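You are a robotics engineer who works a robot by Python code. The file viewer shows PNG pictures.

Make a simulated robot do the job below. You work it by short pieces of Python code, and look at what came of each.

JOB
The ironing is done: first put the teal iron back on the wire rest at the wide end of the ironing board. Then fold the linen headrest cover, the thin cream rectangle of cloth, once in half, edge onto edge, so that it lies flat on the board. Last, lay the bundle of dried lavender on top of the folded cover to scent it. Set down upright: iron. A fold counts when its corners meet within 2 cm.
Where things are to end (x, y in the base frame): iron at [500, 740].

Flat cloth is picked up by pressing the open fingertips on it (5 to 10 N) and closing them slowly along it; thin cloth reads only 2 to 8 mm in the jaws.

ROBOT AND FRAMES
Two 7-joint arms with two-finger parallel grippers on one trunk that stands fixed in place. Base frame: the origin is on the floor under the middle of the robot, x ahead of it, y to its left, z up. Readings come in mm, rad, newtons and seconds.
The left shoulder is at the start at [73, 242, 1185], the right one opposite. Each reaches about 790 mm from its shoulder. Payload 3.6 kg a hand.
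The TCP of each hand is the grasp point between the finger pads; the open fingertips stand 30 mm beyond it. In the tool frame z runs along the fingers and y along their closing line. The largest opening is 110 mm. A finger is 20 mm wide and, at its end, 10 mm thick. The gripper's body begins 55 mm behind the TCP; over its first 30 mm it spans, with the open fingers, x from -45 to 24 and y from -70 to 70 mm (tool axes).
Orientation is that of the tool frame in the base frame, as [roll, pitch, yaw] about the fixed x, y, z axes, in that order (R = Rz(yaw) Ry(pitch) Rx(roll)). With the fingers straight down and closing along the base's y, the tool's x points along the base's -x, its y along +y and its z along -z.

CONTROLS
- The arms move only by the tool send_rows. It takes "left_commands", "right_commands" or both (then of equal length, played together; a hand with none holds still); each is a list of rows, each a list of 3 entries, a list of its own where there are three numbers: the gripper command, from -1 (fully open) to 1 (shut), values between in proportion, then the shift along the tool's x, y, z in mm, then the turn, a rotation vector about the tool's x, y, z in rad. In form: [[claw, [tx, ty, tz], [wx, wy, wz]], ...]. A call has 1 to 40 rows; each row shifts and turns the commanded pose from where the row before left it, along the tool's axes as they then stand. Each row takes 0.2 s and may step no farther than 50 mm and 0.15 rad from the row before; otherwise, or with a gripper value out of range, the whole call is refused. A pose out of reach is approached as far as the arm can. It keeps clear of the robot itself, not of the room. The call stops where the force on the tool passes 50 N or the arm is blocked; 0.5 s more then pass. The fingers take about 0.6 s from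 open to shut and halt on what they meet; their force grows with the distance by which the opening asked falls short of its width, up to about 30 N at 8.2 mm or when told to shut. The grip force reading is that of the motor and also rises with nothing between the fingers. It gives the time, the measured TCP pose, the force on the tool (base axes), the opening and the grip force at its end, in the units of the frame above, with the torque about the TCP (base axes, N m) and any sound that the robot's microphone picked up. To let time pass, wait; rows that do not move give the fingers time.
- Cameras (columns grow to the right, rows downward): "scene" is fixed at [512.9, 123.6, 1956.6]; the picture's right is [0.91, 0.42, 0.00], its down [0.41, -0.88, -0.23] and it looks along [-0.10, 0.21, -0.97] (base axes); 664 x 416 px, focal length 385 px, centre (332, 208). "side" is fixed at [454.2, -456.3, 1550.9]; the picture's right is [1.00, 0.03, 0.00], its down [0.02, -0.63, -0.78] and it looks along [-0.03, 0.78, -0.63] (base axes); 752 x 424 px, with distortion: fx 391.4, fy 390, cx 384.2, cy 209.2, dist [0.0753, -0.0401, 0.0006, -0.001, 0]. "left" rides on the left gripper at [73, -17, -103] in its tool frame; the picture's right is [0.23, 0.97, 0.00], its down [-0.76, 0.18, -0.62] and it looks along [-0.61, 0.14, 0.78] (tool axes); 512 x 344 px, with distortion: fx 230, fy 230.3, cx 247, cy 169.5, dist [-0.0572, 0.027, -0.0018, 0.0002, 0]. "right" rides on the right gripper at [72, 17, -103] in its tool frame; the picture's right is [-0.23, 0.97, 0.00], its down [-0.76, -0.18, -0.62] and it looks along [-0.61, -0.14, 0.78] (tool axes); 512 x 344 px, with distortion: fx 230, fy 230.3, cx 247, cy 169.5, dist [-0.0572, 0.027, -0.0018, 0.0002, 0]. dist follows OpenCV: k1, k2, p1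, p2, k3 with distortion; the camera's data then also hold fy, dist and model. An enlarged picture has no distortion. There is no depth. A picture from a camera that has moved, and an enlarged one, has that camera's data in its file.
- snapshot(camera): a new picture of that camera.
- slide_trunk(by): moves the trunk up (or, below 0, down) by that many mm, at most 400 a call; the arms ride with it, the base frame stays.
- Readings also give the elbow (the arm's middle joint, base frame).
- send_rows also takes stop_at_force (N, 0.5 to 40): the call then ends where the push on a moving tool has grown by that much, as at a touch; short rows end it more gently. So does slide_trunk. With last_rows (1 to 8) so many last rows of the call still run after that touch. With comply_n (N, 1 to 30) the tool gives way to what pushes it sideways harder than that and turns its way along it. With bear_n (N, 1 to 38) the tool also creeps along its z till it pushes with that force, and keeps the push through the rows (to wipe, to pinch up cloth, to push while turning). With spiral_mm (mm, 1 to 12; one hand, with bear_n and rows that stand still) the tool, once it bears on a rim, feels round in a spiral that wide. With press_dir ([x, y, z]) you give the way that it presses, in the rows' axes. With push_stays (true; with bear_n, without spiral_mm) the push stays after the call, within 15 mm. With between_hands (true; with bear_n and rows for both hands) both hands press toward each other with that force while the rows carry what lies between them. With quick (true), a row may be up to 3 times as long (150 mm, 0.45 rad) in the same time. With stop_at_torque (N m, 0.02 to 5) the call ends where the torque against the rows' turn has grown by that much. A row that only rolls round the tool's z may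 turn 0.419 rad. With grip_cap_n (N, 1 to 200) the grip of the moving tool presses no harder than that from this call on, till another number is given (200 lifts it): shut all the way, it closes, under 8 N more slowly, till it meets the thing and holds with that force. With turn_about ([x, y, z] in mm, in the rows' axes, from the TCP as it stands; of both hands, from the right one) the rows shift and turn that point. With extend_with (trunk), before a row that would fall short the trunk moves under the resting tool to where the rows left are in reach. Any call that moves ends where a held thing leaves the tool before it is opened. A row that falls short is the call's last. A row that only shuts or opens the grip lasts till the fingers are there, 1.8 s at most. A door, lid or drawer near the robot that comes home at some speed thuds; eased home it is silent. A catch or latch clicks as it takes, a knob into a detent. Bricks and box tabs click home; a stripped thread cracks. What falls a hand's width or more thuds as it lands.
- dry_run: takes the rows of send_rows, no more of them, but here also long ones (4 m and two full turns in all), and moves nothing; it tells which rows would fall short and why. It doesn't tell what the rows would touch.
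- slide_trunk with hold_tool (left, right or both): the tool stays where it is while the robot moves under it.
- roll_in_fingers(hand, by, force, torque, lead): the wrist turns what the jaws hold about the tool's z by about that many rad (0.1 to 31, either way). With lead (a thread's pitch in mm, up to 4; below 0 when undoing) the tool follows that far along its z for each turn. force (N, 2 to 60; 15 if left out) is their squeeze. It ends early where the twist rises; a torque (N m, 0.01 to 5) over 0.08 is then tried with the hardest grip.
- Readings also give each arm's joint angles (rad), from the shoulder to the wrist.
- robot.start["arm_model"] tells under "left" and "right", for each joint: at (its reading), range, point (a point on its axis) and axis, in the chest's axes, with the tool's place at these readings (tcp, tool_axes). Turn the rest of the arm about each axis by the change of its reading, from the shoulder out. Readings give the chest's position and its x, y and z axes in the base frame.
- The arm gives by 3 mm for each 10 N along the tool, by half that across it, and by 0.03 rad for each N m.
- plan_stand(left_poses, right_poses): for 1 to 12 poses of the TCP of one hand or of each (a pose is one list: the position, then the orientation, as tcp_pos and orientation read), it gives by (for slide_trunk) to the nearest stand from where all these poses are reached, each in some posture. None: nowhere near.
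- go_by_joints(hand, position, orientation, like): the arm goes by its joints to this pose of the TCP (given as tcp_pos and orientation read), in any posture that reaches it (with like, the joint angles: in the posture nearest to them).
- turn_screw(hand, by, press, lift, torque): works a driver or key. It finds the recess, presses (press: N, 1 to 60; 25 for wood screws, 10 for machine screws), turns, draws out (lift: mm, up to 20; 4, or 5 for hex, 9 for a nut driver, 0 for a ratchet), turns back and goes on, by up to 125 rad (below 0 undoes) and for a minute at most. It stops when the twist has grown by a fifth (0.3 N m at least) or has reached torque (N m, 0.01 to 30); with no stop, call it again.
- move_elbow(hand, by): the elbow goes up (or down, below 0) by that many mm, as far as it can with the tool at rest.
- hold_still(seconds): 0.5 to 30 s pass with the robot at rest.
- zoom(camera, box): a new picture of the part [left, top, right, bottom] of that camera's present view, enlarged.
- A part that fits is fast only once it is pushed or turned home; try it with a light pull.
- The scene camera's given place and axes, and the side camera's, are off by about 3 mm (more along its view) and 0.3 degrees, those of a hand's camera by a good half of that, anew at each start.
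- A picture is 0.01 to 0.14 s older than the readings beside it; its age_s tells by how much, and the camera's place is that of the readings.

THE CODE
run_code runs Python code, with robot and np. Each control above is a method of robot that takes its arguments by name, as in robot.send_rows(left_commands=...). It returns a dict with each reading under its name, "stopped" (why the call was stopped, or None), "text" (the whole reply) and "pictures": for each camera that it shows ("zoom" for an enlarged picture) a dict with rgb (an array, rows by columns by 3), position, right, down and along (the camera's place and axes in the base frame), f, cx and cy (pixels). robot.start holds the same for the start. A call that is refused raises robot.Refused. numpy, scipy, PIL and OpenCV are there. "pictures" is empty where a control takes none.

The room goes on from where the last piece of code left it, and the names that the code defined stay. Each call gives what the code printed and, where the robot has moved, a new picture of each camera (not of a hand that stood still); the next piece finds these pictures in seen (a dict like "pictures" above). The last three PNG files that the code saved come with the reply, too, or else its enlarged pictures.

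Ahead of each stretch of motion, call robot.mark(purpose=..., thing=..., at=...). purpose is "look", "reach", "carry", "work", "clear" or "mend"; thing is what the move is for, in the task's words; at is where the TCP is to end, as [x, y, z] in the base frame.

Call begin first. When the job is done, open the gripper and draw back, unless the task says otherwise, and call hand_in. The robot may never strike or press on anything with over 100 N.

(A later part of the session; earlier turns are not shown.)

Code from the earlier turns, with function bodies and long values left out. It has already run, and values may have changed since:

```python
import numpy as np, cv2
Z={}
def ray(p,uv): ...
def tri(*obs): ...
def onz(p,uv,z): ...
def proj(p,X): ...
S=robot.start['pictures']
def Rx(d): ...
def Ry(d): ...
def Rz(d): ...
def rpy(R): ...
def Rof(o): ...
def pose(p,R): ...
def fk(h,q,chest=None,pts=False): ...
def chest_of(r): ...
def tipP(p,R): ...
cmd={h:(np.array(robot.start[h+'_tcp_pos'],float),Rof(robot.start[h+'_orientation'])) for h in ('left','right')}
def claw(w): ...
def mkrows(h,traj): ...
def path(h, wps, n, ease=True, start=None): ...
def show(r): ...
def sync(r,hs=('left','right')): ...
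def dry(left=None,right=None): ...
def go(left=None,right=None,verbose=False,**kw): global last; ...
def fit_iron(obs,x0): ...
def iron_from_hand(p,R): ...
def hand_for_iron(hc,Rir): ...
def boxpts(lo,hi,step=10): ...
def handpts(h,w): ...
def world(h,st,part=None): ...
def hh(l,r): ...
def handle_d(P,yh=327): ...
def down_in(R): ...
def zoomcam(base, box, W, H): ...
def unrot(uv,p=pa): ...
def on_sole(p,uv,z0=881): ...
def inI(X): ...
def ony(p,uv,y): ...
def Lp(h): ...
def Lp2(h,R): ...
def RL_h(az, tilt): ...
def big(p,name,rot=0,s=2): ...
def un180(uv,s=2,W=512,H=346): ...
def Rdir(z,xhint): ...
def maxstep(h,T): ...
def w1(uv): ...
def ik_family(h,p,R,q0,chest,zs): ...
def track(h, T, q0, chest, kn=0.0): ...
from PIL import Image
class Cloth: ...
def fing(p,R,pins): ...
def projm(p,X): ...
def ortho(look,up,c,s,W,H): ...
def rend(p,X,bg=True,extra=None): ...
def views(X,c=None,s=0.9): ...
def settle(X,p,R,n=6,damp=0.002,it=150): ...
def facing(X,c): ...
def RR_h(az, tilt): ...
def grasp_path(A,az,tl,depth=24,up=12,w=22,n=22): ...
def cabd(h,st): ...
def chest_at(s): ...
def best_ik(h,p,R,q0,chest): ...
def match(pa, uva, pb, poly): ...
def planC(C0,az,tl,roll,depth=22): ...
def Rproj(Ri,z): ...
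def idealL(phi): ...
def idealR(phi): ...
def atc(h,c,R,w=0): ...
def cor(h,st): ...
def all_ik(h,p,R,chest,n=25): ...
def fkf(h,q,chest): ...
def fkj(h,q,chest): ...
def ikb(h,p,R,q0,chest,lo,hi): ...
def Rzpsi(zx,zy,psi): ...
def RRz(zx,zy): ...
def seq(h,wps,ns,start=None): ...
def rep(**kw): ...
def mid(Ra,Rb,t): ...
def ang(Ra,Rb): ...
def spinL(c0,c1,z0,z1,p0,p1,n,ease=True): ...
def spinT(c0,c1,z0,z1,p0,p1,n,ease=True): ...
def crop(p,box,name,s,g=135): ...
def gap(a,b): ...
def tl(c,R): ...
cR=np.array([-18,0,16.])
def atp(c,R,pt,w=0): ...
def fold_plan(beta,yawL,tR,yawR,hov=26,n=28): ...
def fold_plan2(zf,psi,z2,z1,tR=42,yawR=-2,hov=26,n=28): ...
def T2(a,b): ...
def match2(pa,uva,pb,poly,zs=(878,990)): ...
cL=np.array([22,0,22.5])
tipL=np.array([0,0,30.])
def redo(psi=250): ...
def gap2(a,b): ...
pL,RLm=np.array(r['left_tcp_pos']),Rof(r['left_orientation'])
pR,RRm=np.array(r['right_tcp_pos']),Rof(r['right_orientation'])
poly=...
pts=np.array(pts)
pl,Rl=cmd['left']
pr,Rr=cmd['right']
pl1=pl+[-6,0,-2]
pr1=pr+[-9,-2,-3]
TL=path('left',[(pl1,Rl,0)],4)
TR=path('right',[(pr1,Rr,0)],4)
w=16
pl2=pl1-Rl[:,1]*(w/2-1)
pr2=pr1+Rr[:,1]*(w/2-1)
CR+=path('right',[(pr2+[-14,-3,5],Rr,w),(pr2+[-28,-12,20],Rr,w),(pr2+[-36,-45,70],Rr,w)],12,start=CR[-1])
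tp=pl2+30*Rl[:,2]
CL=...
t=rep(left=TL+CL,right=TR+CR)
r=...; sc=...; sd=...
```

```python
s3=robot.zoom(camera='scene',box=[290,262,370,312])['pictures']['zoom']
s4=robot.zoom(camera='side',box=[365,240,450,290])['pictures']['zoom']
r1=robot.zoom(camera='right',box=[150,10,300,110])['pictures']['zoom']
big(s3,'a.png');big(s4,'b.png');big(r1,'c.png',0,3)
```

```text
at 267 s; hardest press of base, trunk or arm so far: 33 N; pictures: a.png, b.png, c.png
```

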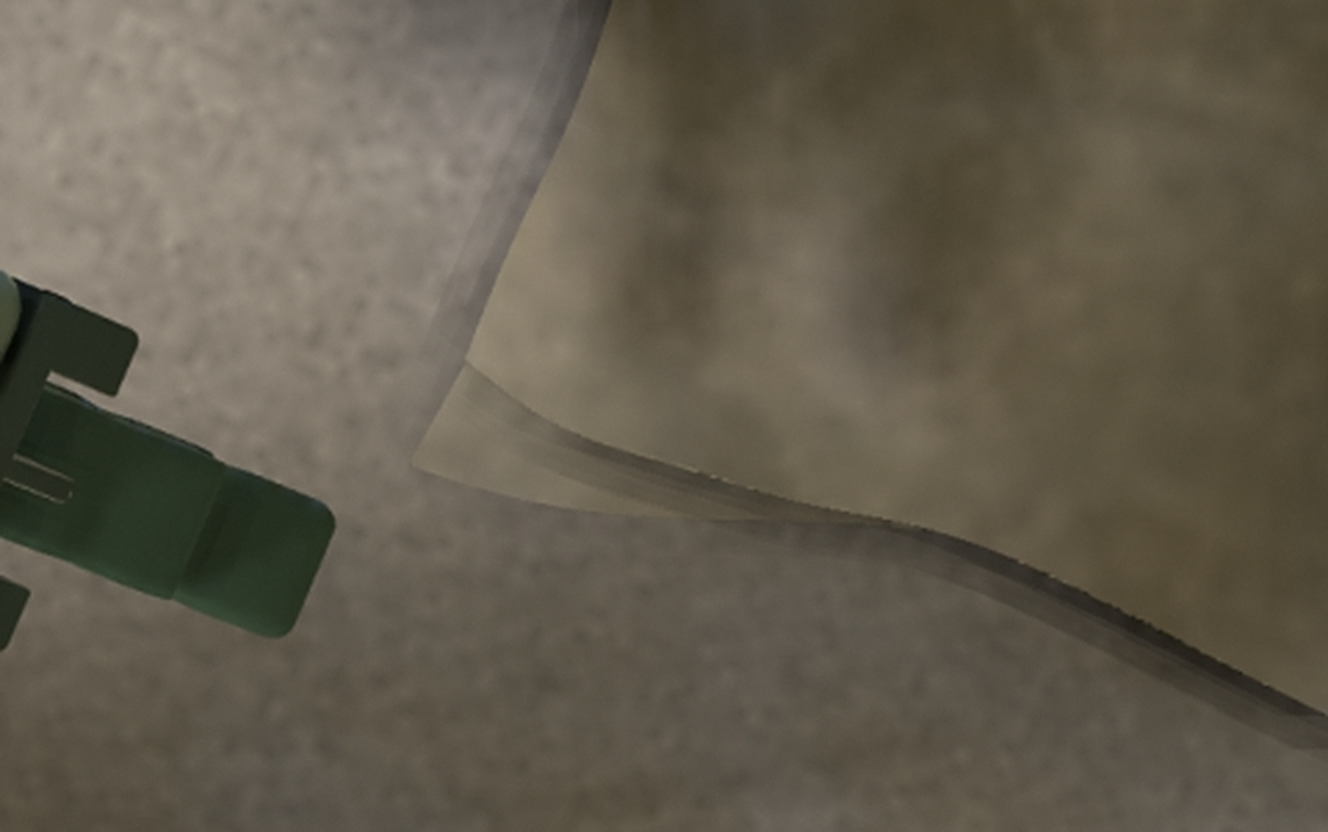

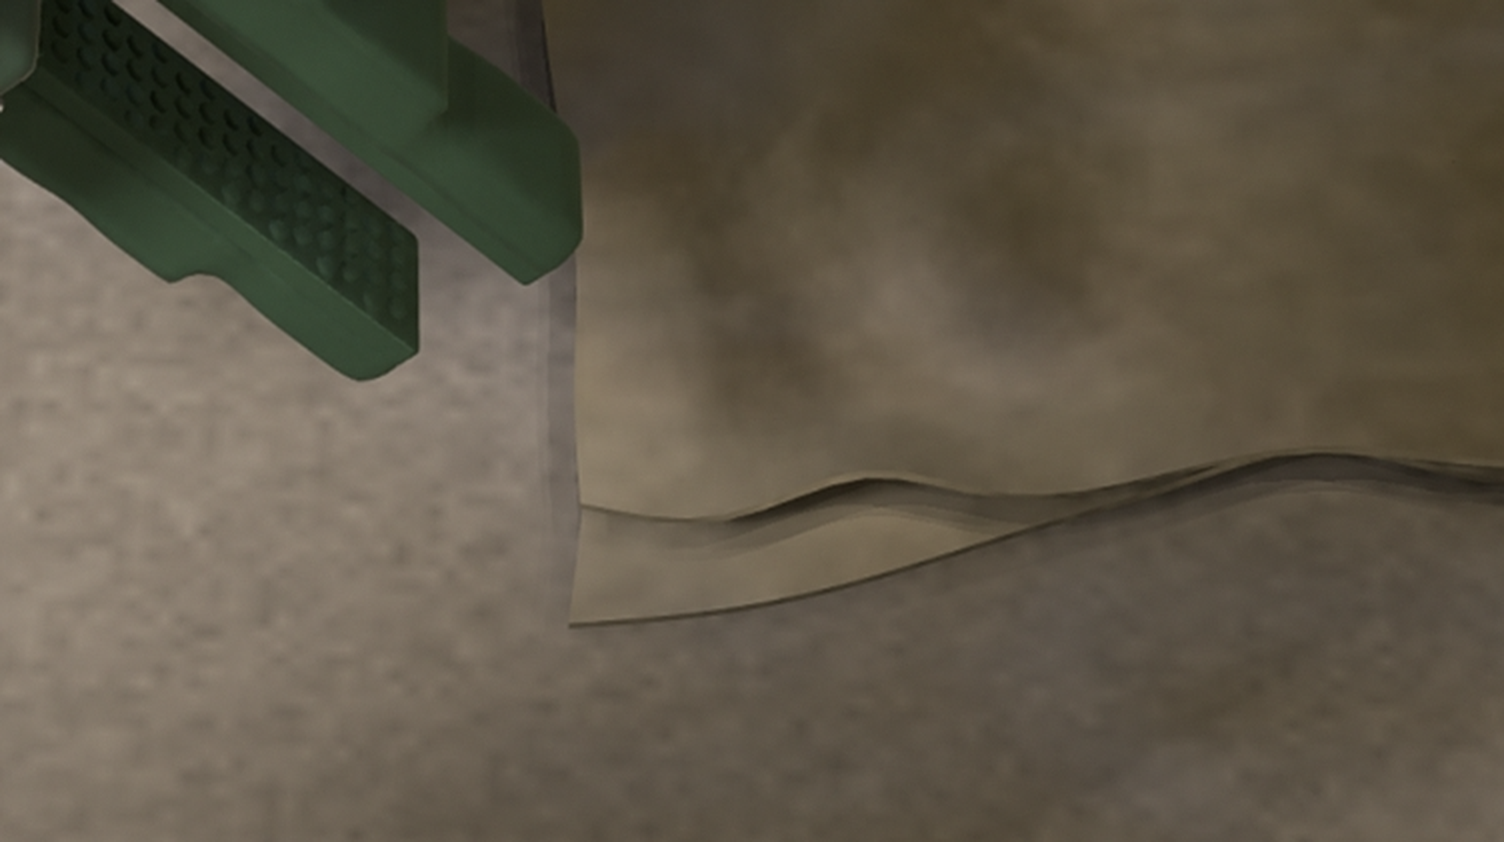

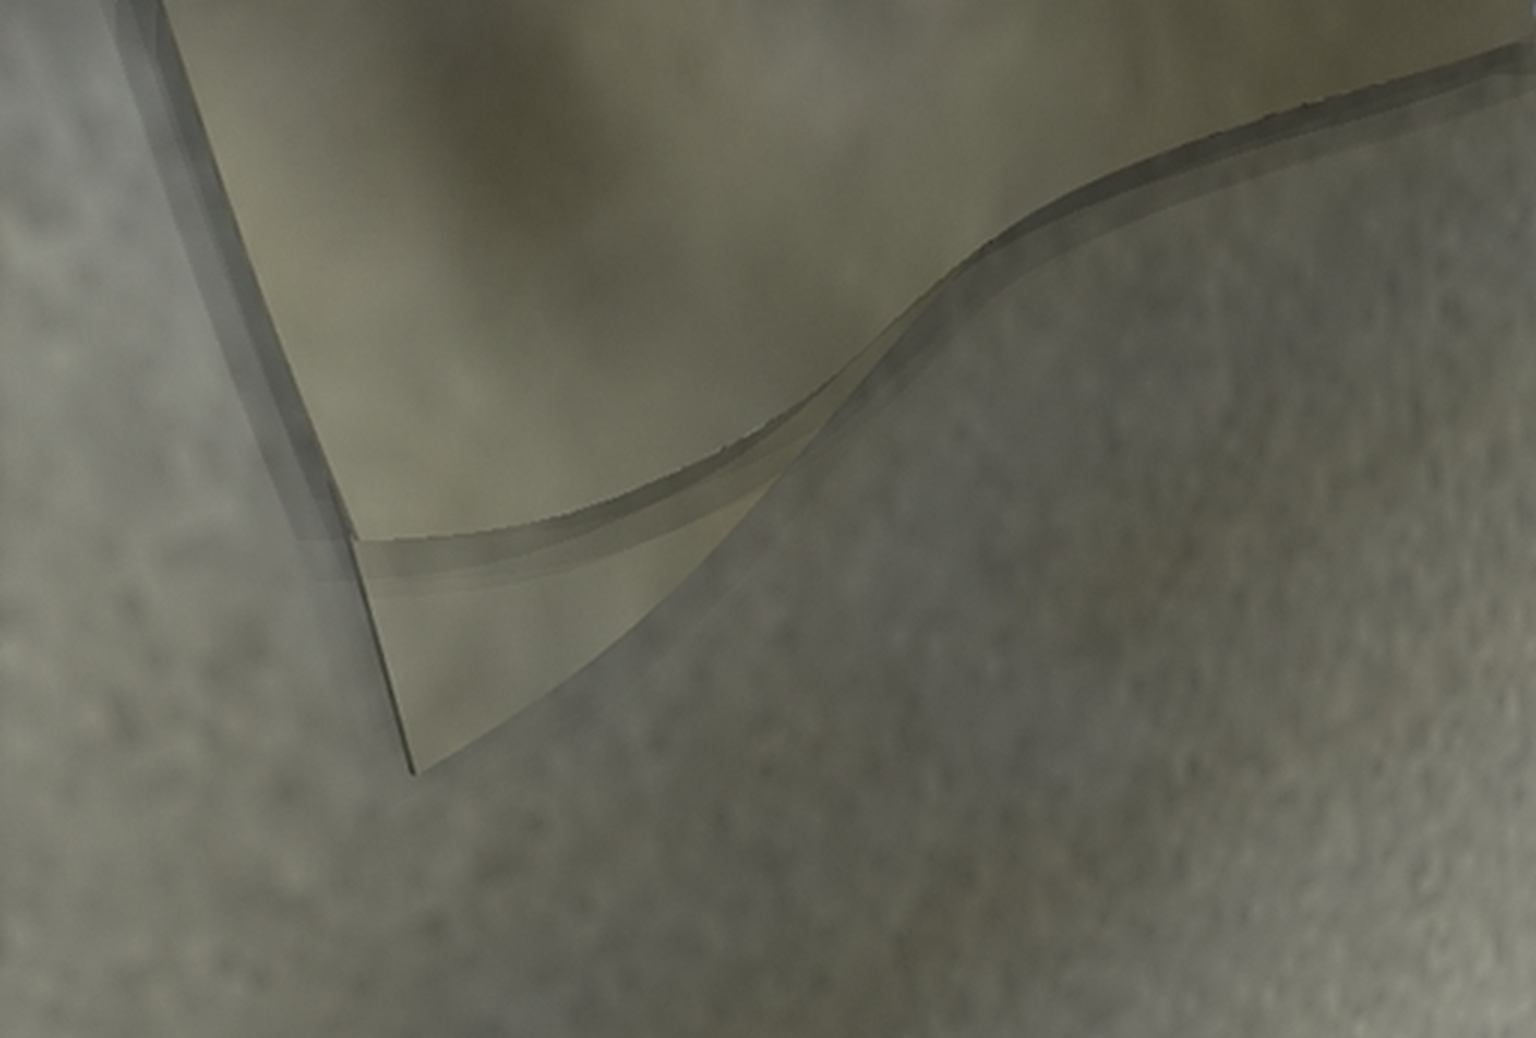

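```python
s1=robot.zoom(camera='scene',box=[335,190,415,240])['pictures']['zoom']
s2=robot.zoom(camera='side',box=[385,180,470,230])['pictures']['zoom']
l1=robot.zoom(camera='left',box=[140,0,320,130])['pictures']['zoom']
big(s1,'a.png');big(s2,'b.png');big(l1,'c.png',0,3)
```

```text
at 267 s; hardest press of base, trunk or arm so far: 33 N; pictures: a.png, b.png, c.png
```

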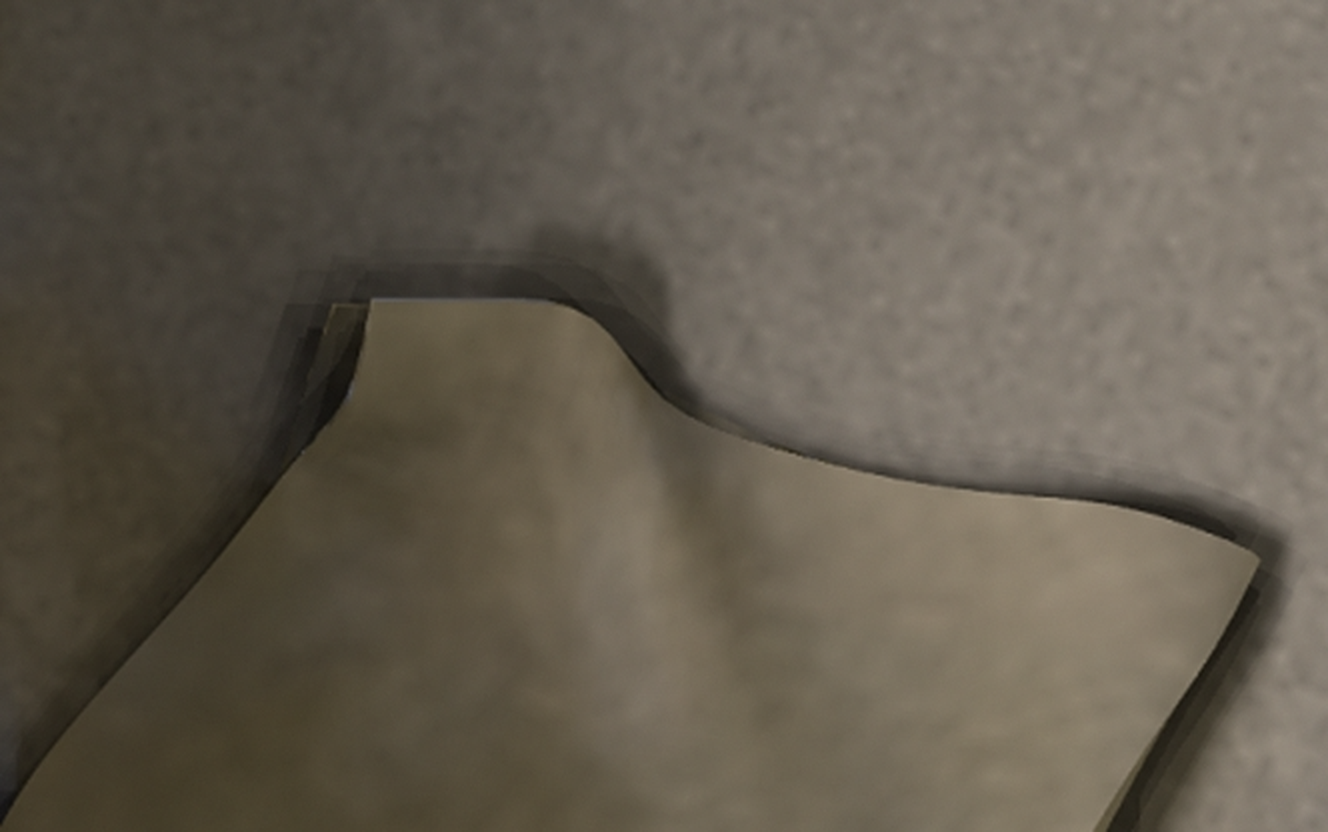

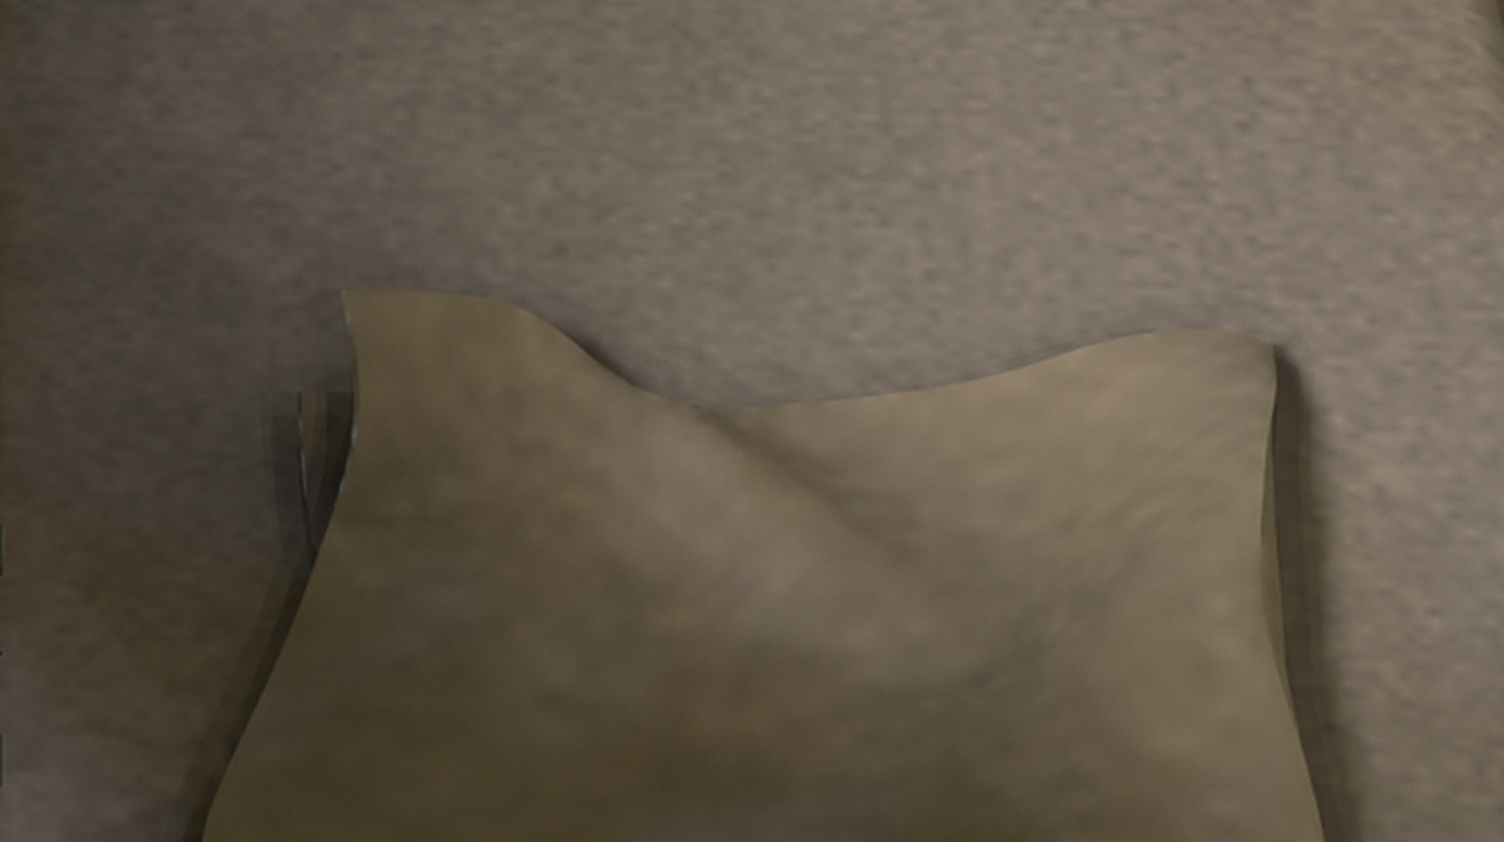

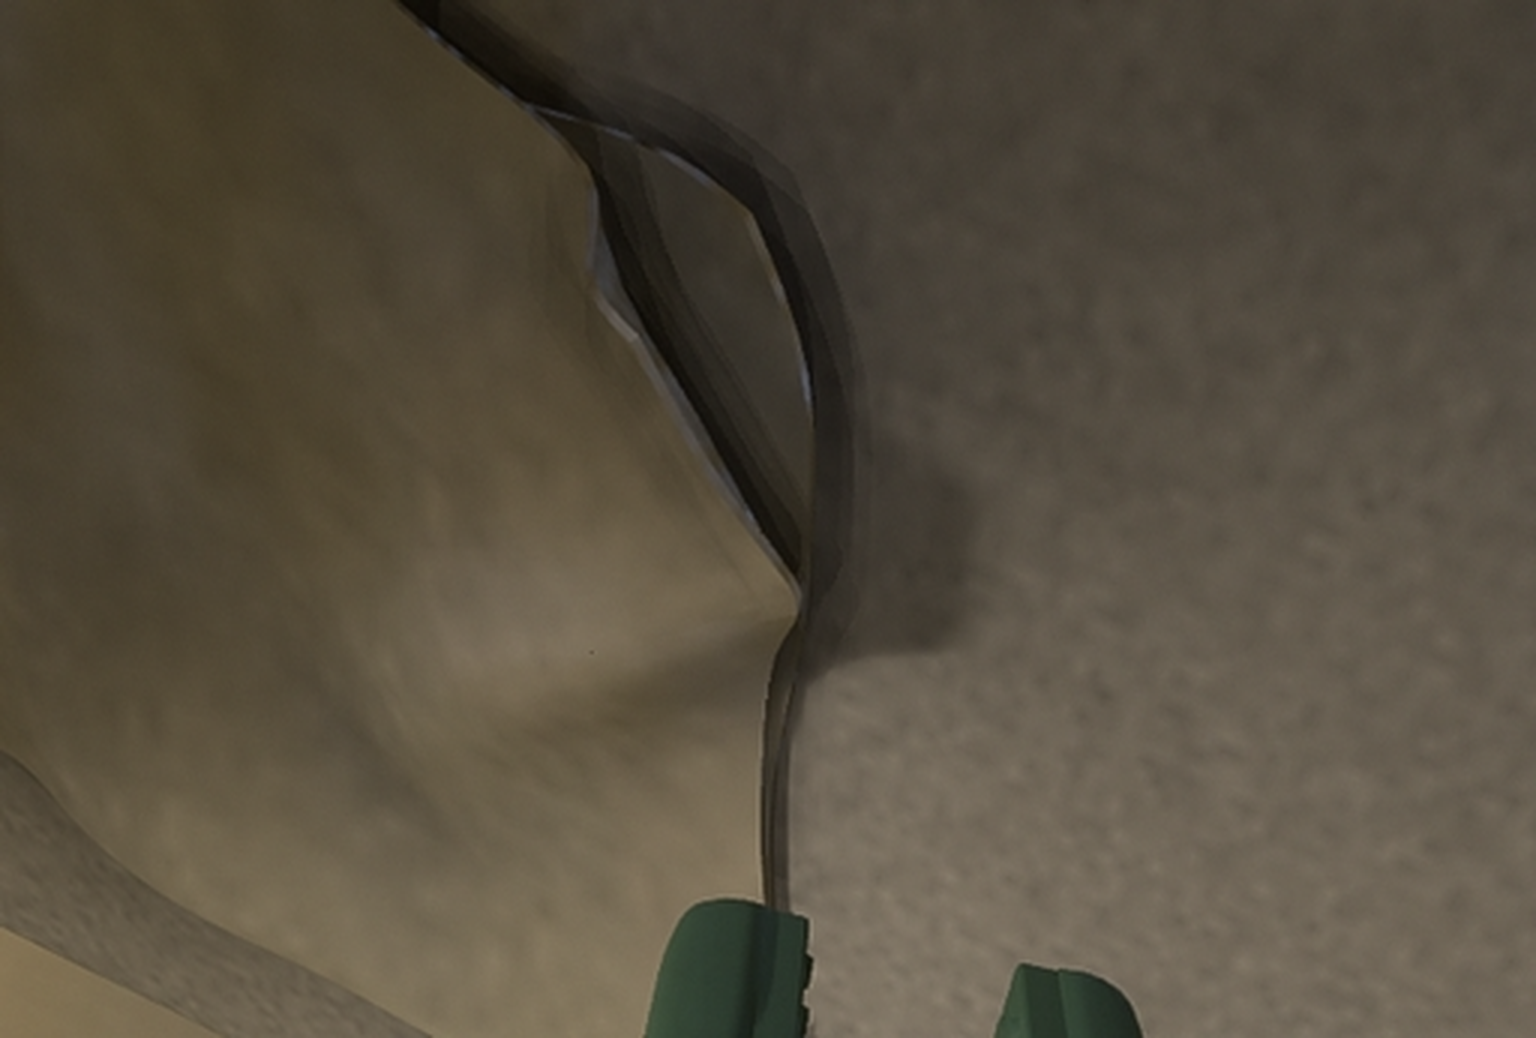

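```python
Bn,e1=tri((s3,(412/2,464/2)),(s4,(569/2,626/2)),(r1,(414/3,774/3)))
Cn,e2=tri((s3,(467/2,360/2)),(s4,(581/2,503/2)),(r1,(355/3,542/3)))
An,e3=tri((s1,(331/2,304/2)),(s2,(297/2,392/2)),(l1,(752/3,212/3)))
Dn,e4=tri((s1,(371/2,298/2)),(s2,(343/2,290/2)),(l1,(595/3,288/3)))
print(Bn,e1,Cn,e2,Cn-Bn,np.linalg.norm(Cn-Bn));print(An,e3,Dn,e4,Dn-An,np.linalg.norm(Dn-An))
Dn2,e4=tri((s1,(371/2,298/2)),(s2,(343/2,290/2)),(l1,(635/3,338/3)));print(Dn2,e4)
print(tri((s1,(371/2,298/2)),(s2,(343/2,290/2))),tri((s1,(331/2,304/2)),(s2,(297/2,392/2))))
print('hump',tri((s1,(570/2,305/2)),(s2,(525/2,310/2))))
poly=np.array([(343,290),(420,292),(490,300),(530,313),(580,348),(630,385),(700,406),(800,403),(900,394),(1000,373),(1100,342),(1200,329),(1273,343)])/2
for uv in ((371,298),(450,298),(540,300),(595,318),(640,368),(700,420),(800,453),(950,484),(1100,502),(1200,530),(1260,556)):print(match2(s1,np.array(uv)/2,s2,poly))
poly=np.array([(343,290),(355,350),(357,430),(340,500),(310,580),(260,690),(205,840)])/2
for uv in ((366,350),(348,400),(300,455),(220,550),(120,665),(10,800)):print('top',match2(s1,np.array(uv)/2,s2,poly))
```

```text
[461.3 126.4 884.3] [2.  1.2 1.1] [462.5 145.4 887. ] [1.9 1.3 0.8] [ 1.2 19.   2.6] 19.257575015345015
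[468.4 379.  895.1] [1.4 1.2 0.4] [473.8 374.7 919.4] [2.8 2.5 3.5] [ 5.3 -4.3 24.3] 25.20649338944469
[475.1 377.2 917.5] [1.5 1.4 0.4]
(array([475. , 378.3, 916.1]), array([1.3, 1.3])) (array([468.3, 379.9, 893.9]), array([1.2, 1.2]))
hump (array([505.5, 395.2, 899.8]), array([1.1, 1.1]))
(array([474., 378., 916.]), np.float64(8.1))
(array([486., 385., 910.]), np.float64(0.3))
(array([499., 393., 904.]), np.float64(0.5))
(array([509., 396., 897.]), np.float64(0.5))
(array([520., 393., 890.]), np.float64(0.5))
(array([533., 390., 886.]), np.float64(0.5))
(array([550., 392., 884.]), np.float64(0.3))
(array([576., 398., 884.]), np.float64(0.7))
(array([600., 404., 888.]), np.float64(0.7))
(array([617., 406., 890.]), np.float64(0.7))
(array([629., 407., 888.]), np.float64(0.4))
top (array([477., 369., 920.]), np.float64(0.1))
top (array([477., 360., 921.]), np.float64(0.3))
top (array([475., 343., 942.]), np.float64(1.9))
top (array([467., 336., 878.]), np.float64(3.3))
top (array([459., 311., 878.]), np.float64(6.0))
top (array([452., 280., 886.]), np.float64(12.8))
at 267 s; hardest press of base, trunk or arm so far: 33 N; pictures: none, as the robot has not moved
```

```python
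r=robot.hold_still(seconds=3.0)
s2b=robot.zoom(camera='side',box=[385,180,470,230])['pictures']['zoom']
l1b=robot.zoom(camera='left',box=[140,0,320,130])['pictures']['zoom']
big(s2b,'a.png');big(l1b,'b.png',0,3)
print(type(Z),list(Z) if isinstance(Z,dict) else len(Z))
im=S['side']['rgb'] if isinstance(S,dict) else None
Image.fromarray(im[160:300,340:520]).resize((1260,980),Image.BICUBIC).save('c.png')
```

```text
<class 'dict'> ['s_iron', 's_rest', 'd_iron', 's_cloth', 'd_cloth', 'd_rest', 'l_iron', 'l_rest', 'r_iron', 's_cab', 'd_cab', 'd_lav']
at 270 s; hardest press of base, trunk or arm so far: 33 N; pictures: scene, side, a.png, b.png, c.png
```

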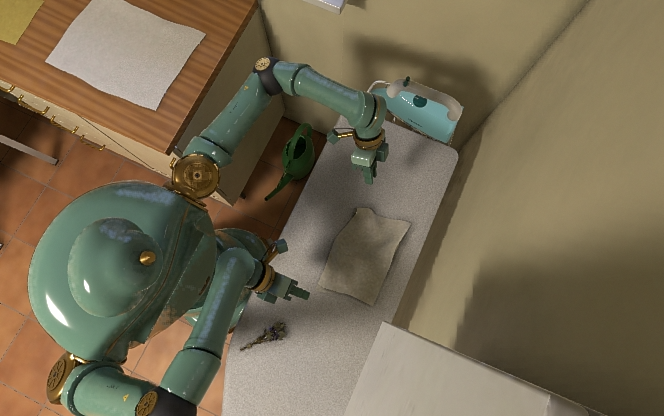

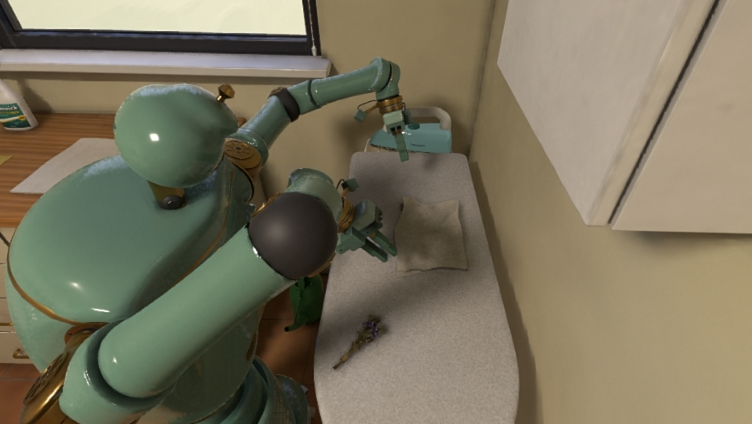

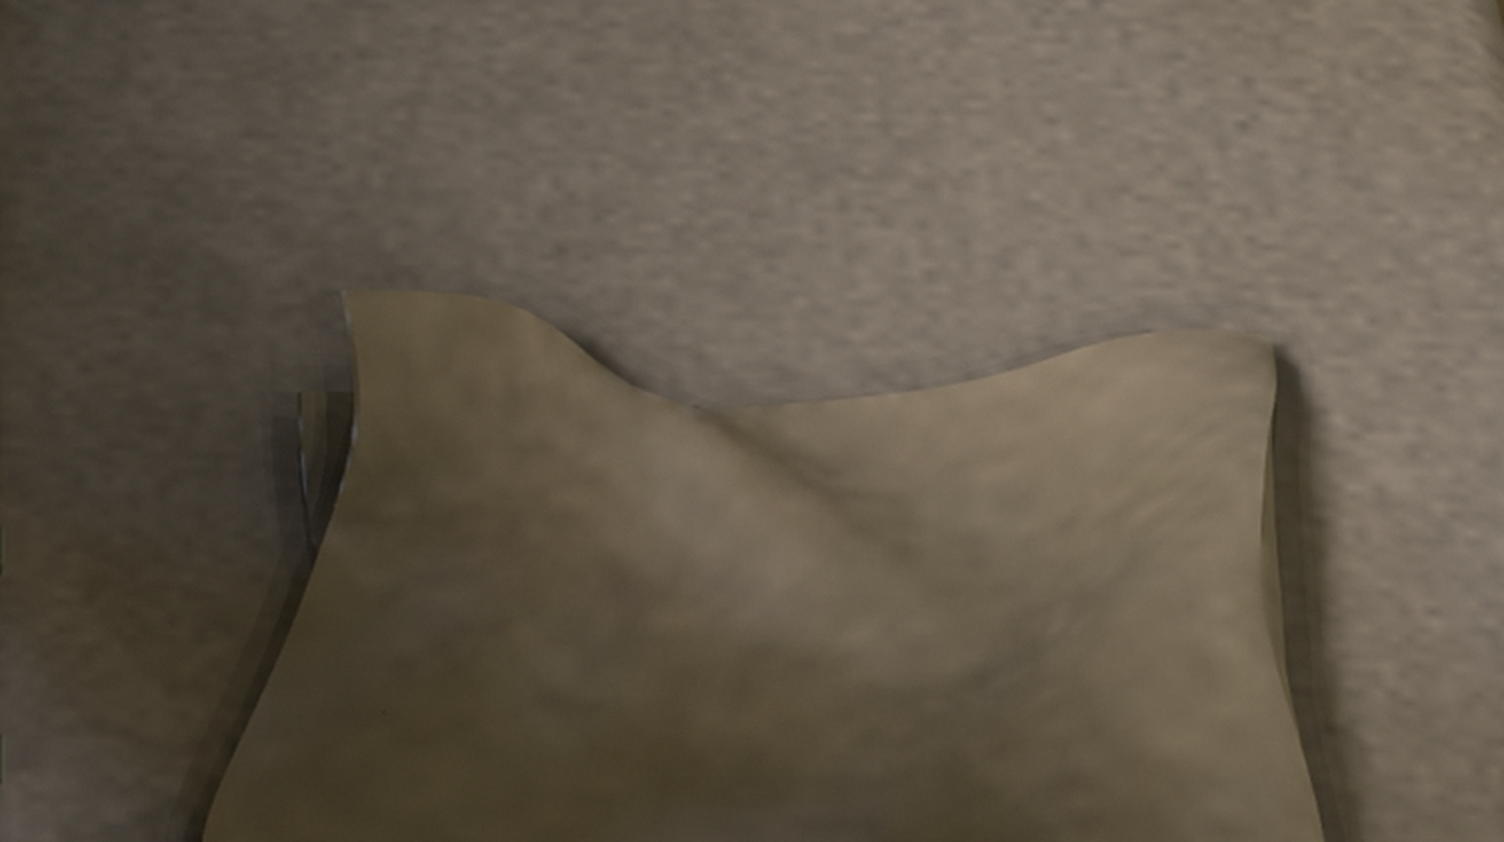

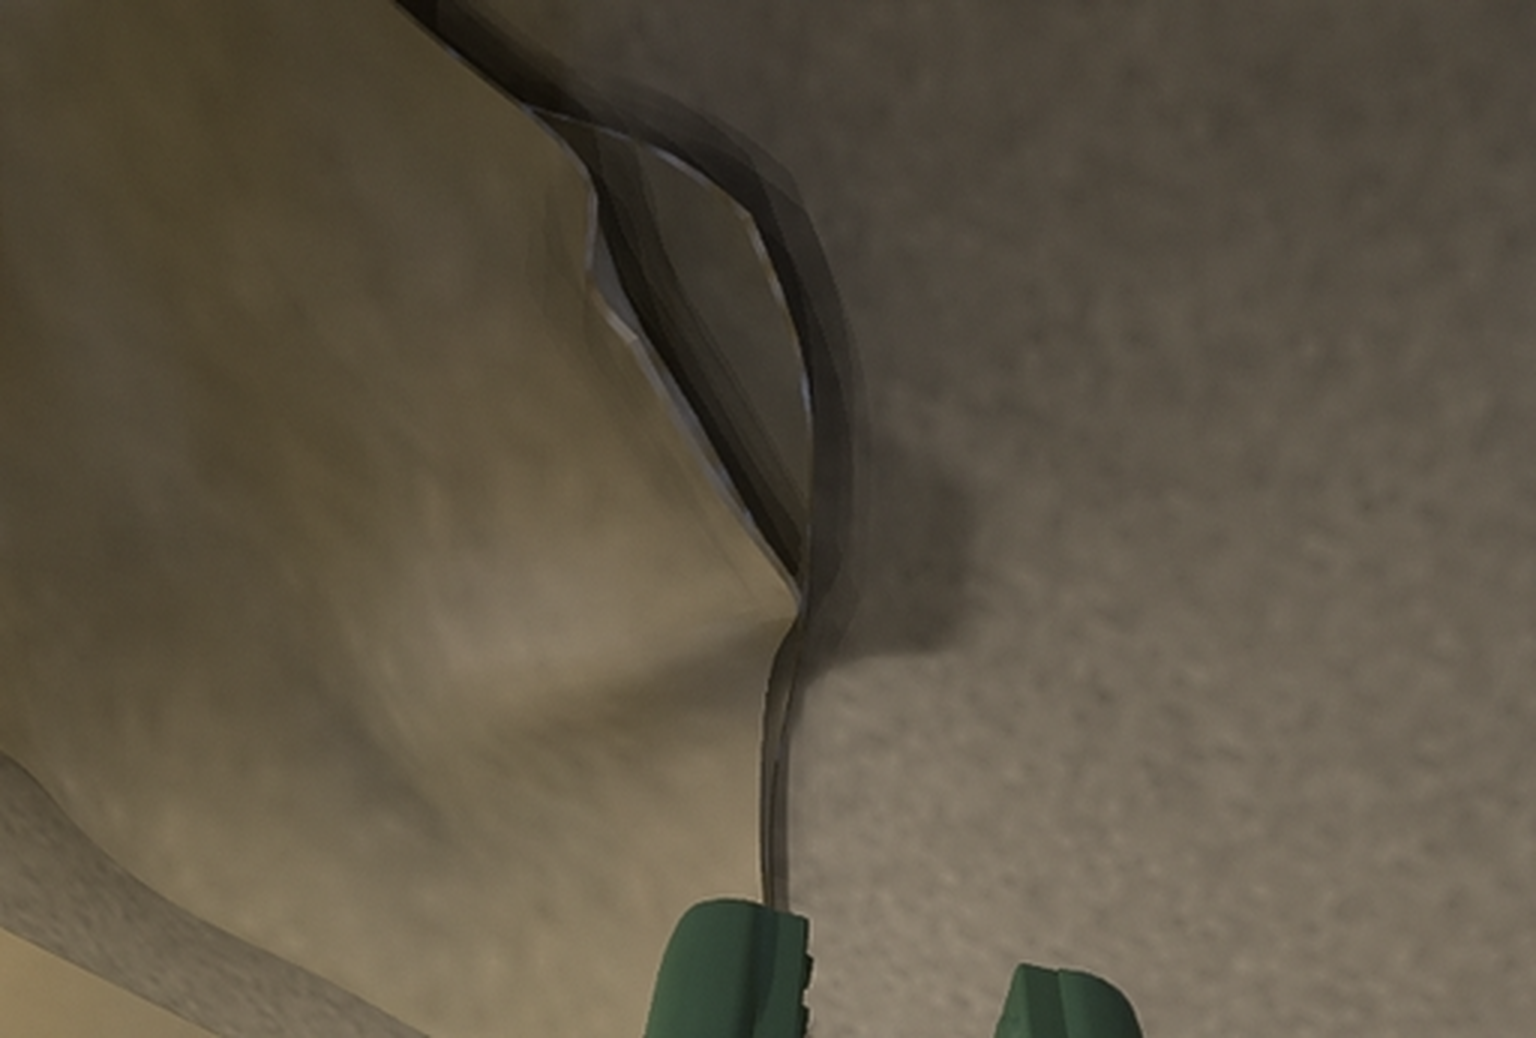

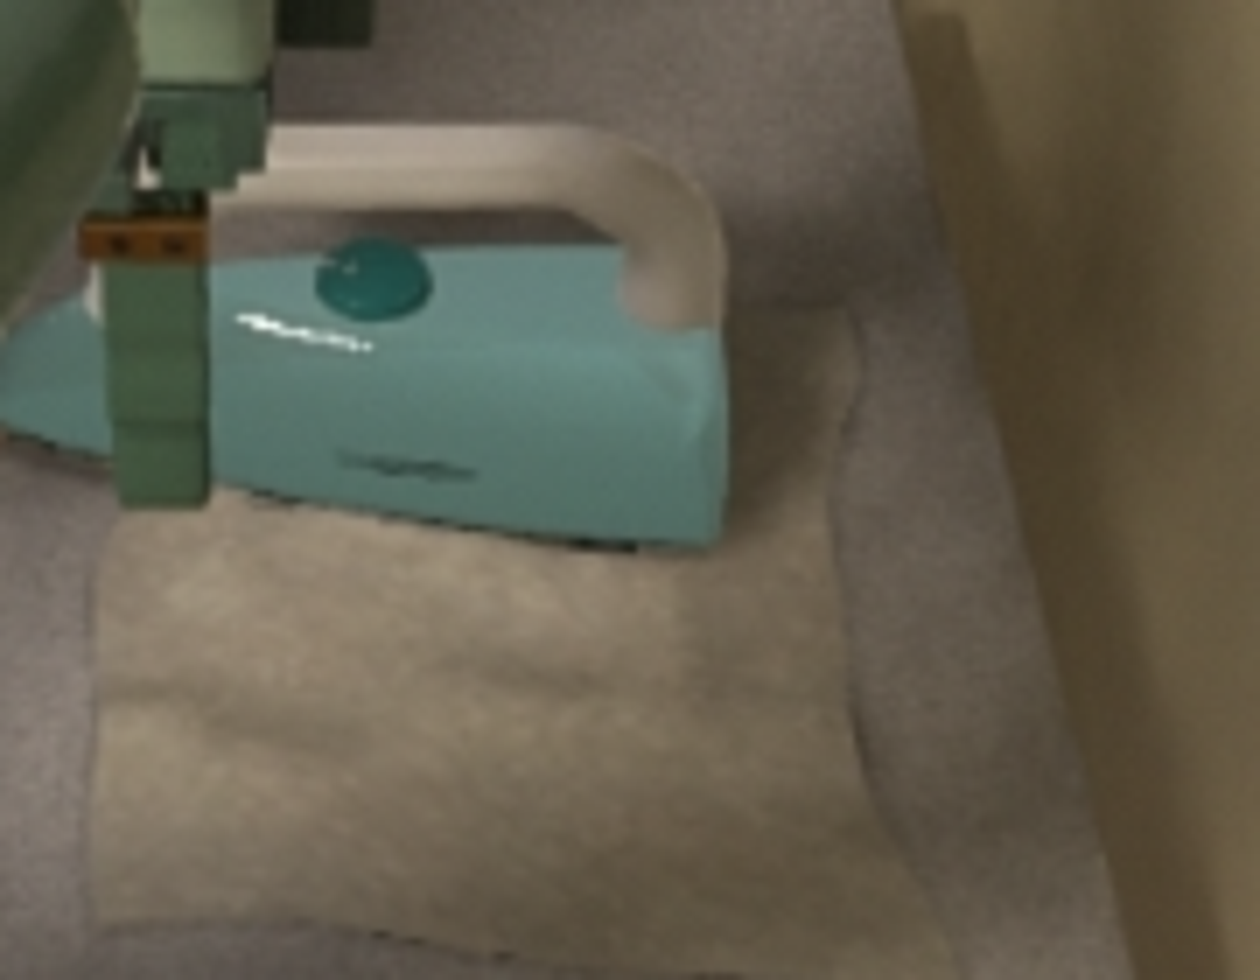

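```python
pr,Rr=cmd['right']
F=world('right',(np.zeros(3),Rr,0),1);lowpt=F[F[:,2]<F[:,2].min()+0.5].mean(0);print(lowpt)
ct=np.array([480,169,885.])
TR=path('right',[(ct-lowpt+[-10,-14,42],Rr,4),(ct-lowpt+[0,0,9],Rr,0)],10)
print(rep(right=TR))
robot.mark(purpose='mend',thing='linen headrest cover',at=[float(x) for x in ct-lowpt+[0,-13,0]])
r=go(right=TR)
r=go(right=path('right',[(ct-lowpt+[0,0,-4],Rr,0)],8,ease=False),stop_at_force=1.2)
print(r['text'][:0],np.array(r['right_tcp_pos'])+lowpt)
```

```text
[ 12.6   0.4 -29. ]
every row is in reach
stopped: None t 272.8
left [472.6, 453.7, 1017.1] [-2.778, 0.272, -3.043] F [0.5, 0.4, -0.6] T [0.03, 0.01, -0.02] open 15.9 grip 0.1 elbow [150.7, 552.6, 1086.6] q [1.37, 1.522, -0.777, 1.765, 2.466, -1.866, 0.925]
right [466.8, 170.4, 920.7] [2.409, 0.001, 1.608] F [0.4, 0.1, 0.3] T [0.03, 0.0, -0.03] open 0.0 grip 22.7 elbow [360.9, -94.5, 1195.3] q [2.26, -0.41, -1.96, 1.56, -2.3, 1.527, 0.017]
chest [88.7, -0.3, 1092.0] [[0.9691, -0.0001, -0.2465], [0.0, 1.0, -0.0004], [0.2465, 0.0004, 0.9691]] [-204.0, 559.0]
stopped: stopped in row 8 (right hand): the force on the tool changed by as much as was asked; the commanded pose now lies on the row's line, as far along as the tool got t 275.0
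left [472.9, 452.6, 1017.3] [-2.778, 0.272, -3.043] F [1.0, -0.5, -0.9] T [-0.01, 0.01, -0.01] open 15.9 grip 0.1 elbow [147.7, 552.1, 1090.7] q [1.374, 1.522, -0.773, 1.765, 2.47, -1.871, 0.927]
right [465.6, 170.2, 910.9] [2.409, -0.001, 1.608] F [0.0, 0.2, 2.5] T [-0.03, -0.03, 0.02] open 0.0 grip 23.9 elbow [367.1, -94.6, 1182.8] q [2.211, -0.408, -1.957, 1.555, -2.36, 1.56, 0.01]
chest [89.0, 0.5, 1091.0] [[0.969, 0.0, -0.247], [0.0, 1.0, -0.0003], [0.247, 0.0003, 0.969]] [-201.0, 562.0]
 [478.2 170.6 881.9]
at 275 s; hardest press of base, trunk or arm so far: 33 N; pictures: scene, right, side
```

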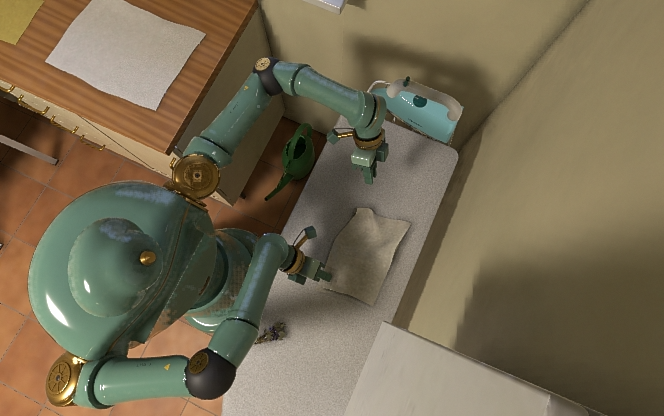

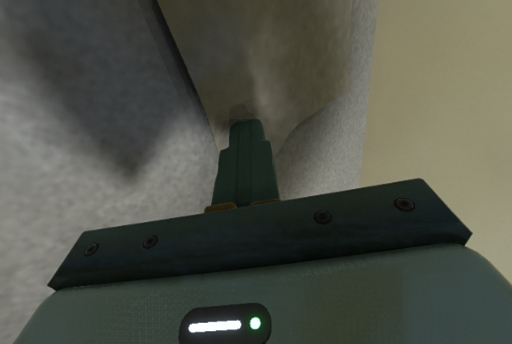

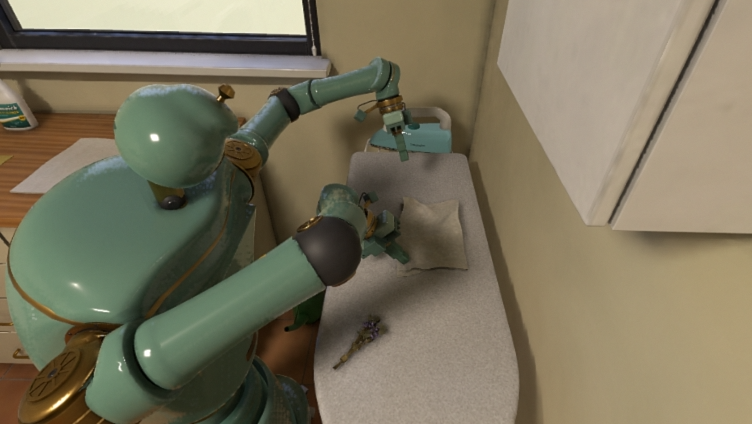

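```python
pr,Rr_=cmd['right']
r=go(right=path('right',[(pr+[0,-13,0],Rr_,0)],7),bear_n=1.5,press_dir=down_in(Rr_))
s3b=robot.zoom(camera='scene',box=[290,262,370,312])['pictures']['zoom']
s4b=robot.zoom(camera='side',box=[365,240,450,290])['pictures']['zoom']
s2b=robot.zoom(camera='side',box=[385,180,470,230])['pictures']['zoom']
big(s3b,'a.png');big(s4b,'b.png');big(s2b,'c.png')
```

```text
stopped: None t 276.7
left [473.0, 452.7, 1017.4] [-2.778, 0.272, -3.043] F [0.0, -0.4, -0.8] T [-0.01, 0.0, 0.0] open 15.9 grip 0.0 elbow [147.7, 552.1, 1090.7] q [1.374, 1.522, -0.773, 1.765, 2.47, -1.871, 0.927]
right [467.0, 158.2, 909.5] [2.411, -0.002, 1.606] F [0.2, 1.8, 2.2] T [0.02, -0.05, 0.06] open 0.0 grip 23.5 elbow [371.3, -103.4, 1185.4] q [2.22, -0.374, -1.96, 1.611, -2.372, 1.559, 0.033]
chest [89.1, 0.6, 1091.0] [[0.969, 0.0, -0.2471], [0.0, 1.0, -0.0004], [0.2471, 0.0004, 0.969]] [-201.0, 562.0]
at 277 s; hardest press of base, trunk or arm so far: 33 N; pictures: scene, right, side, a.png, b.png, c.png
```

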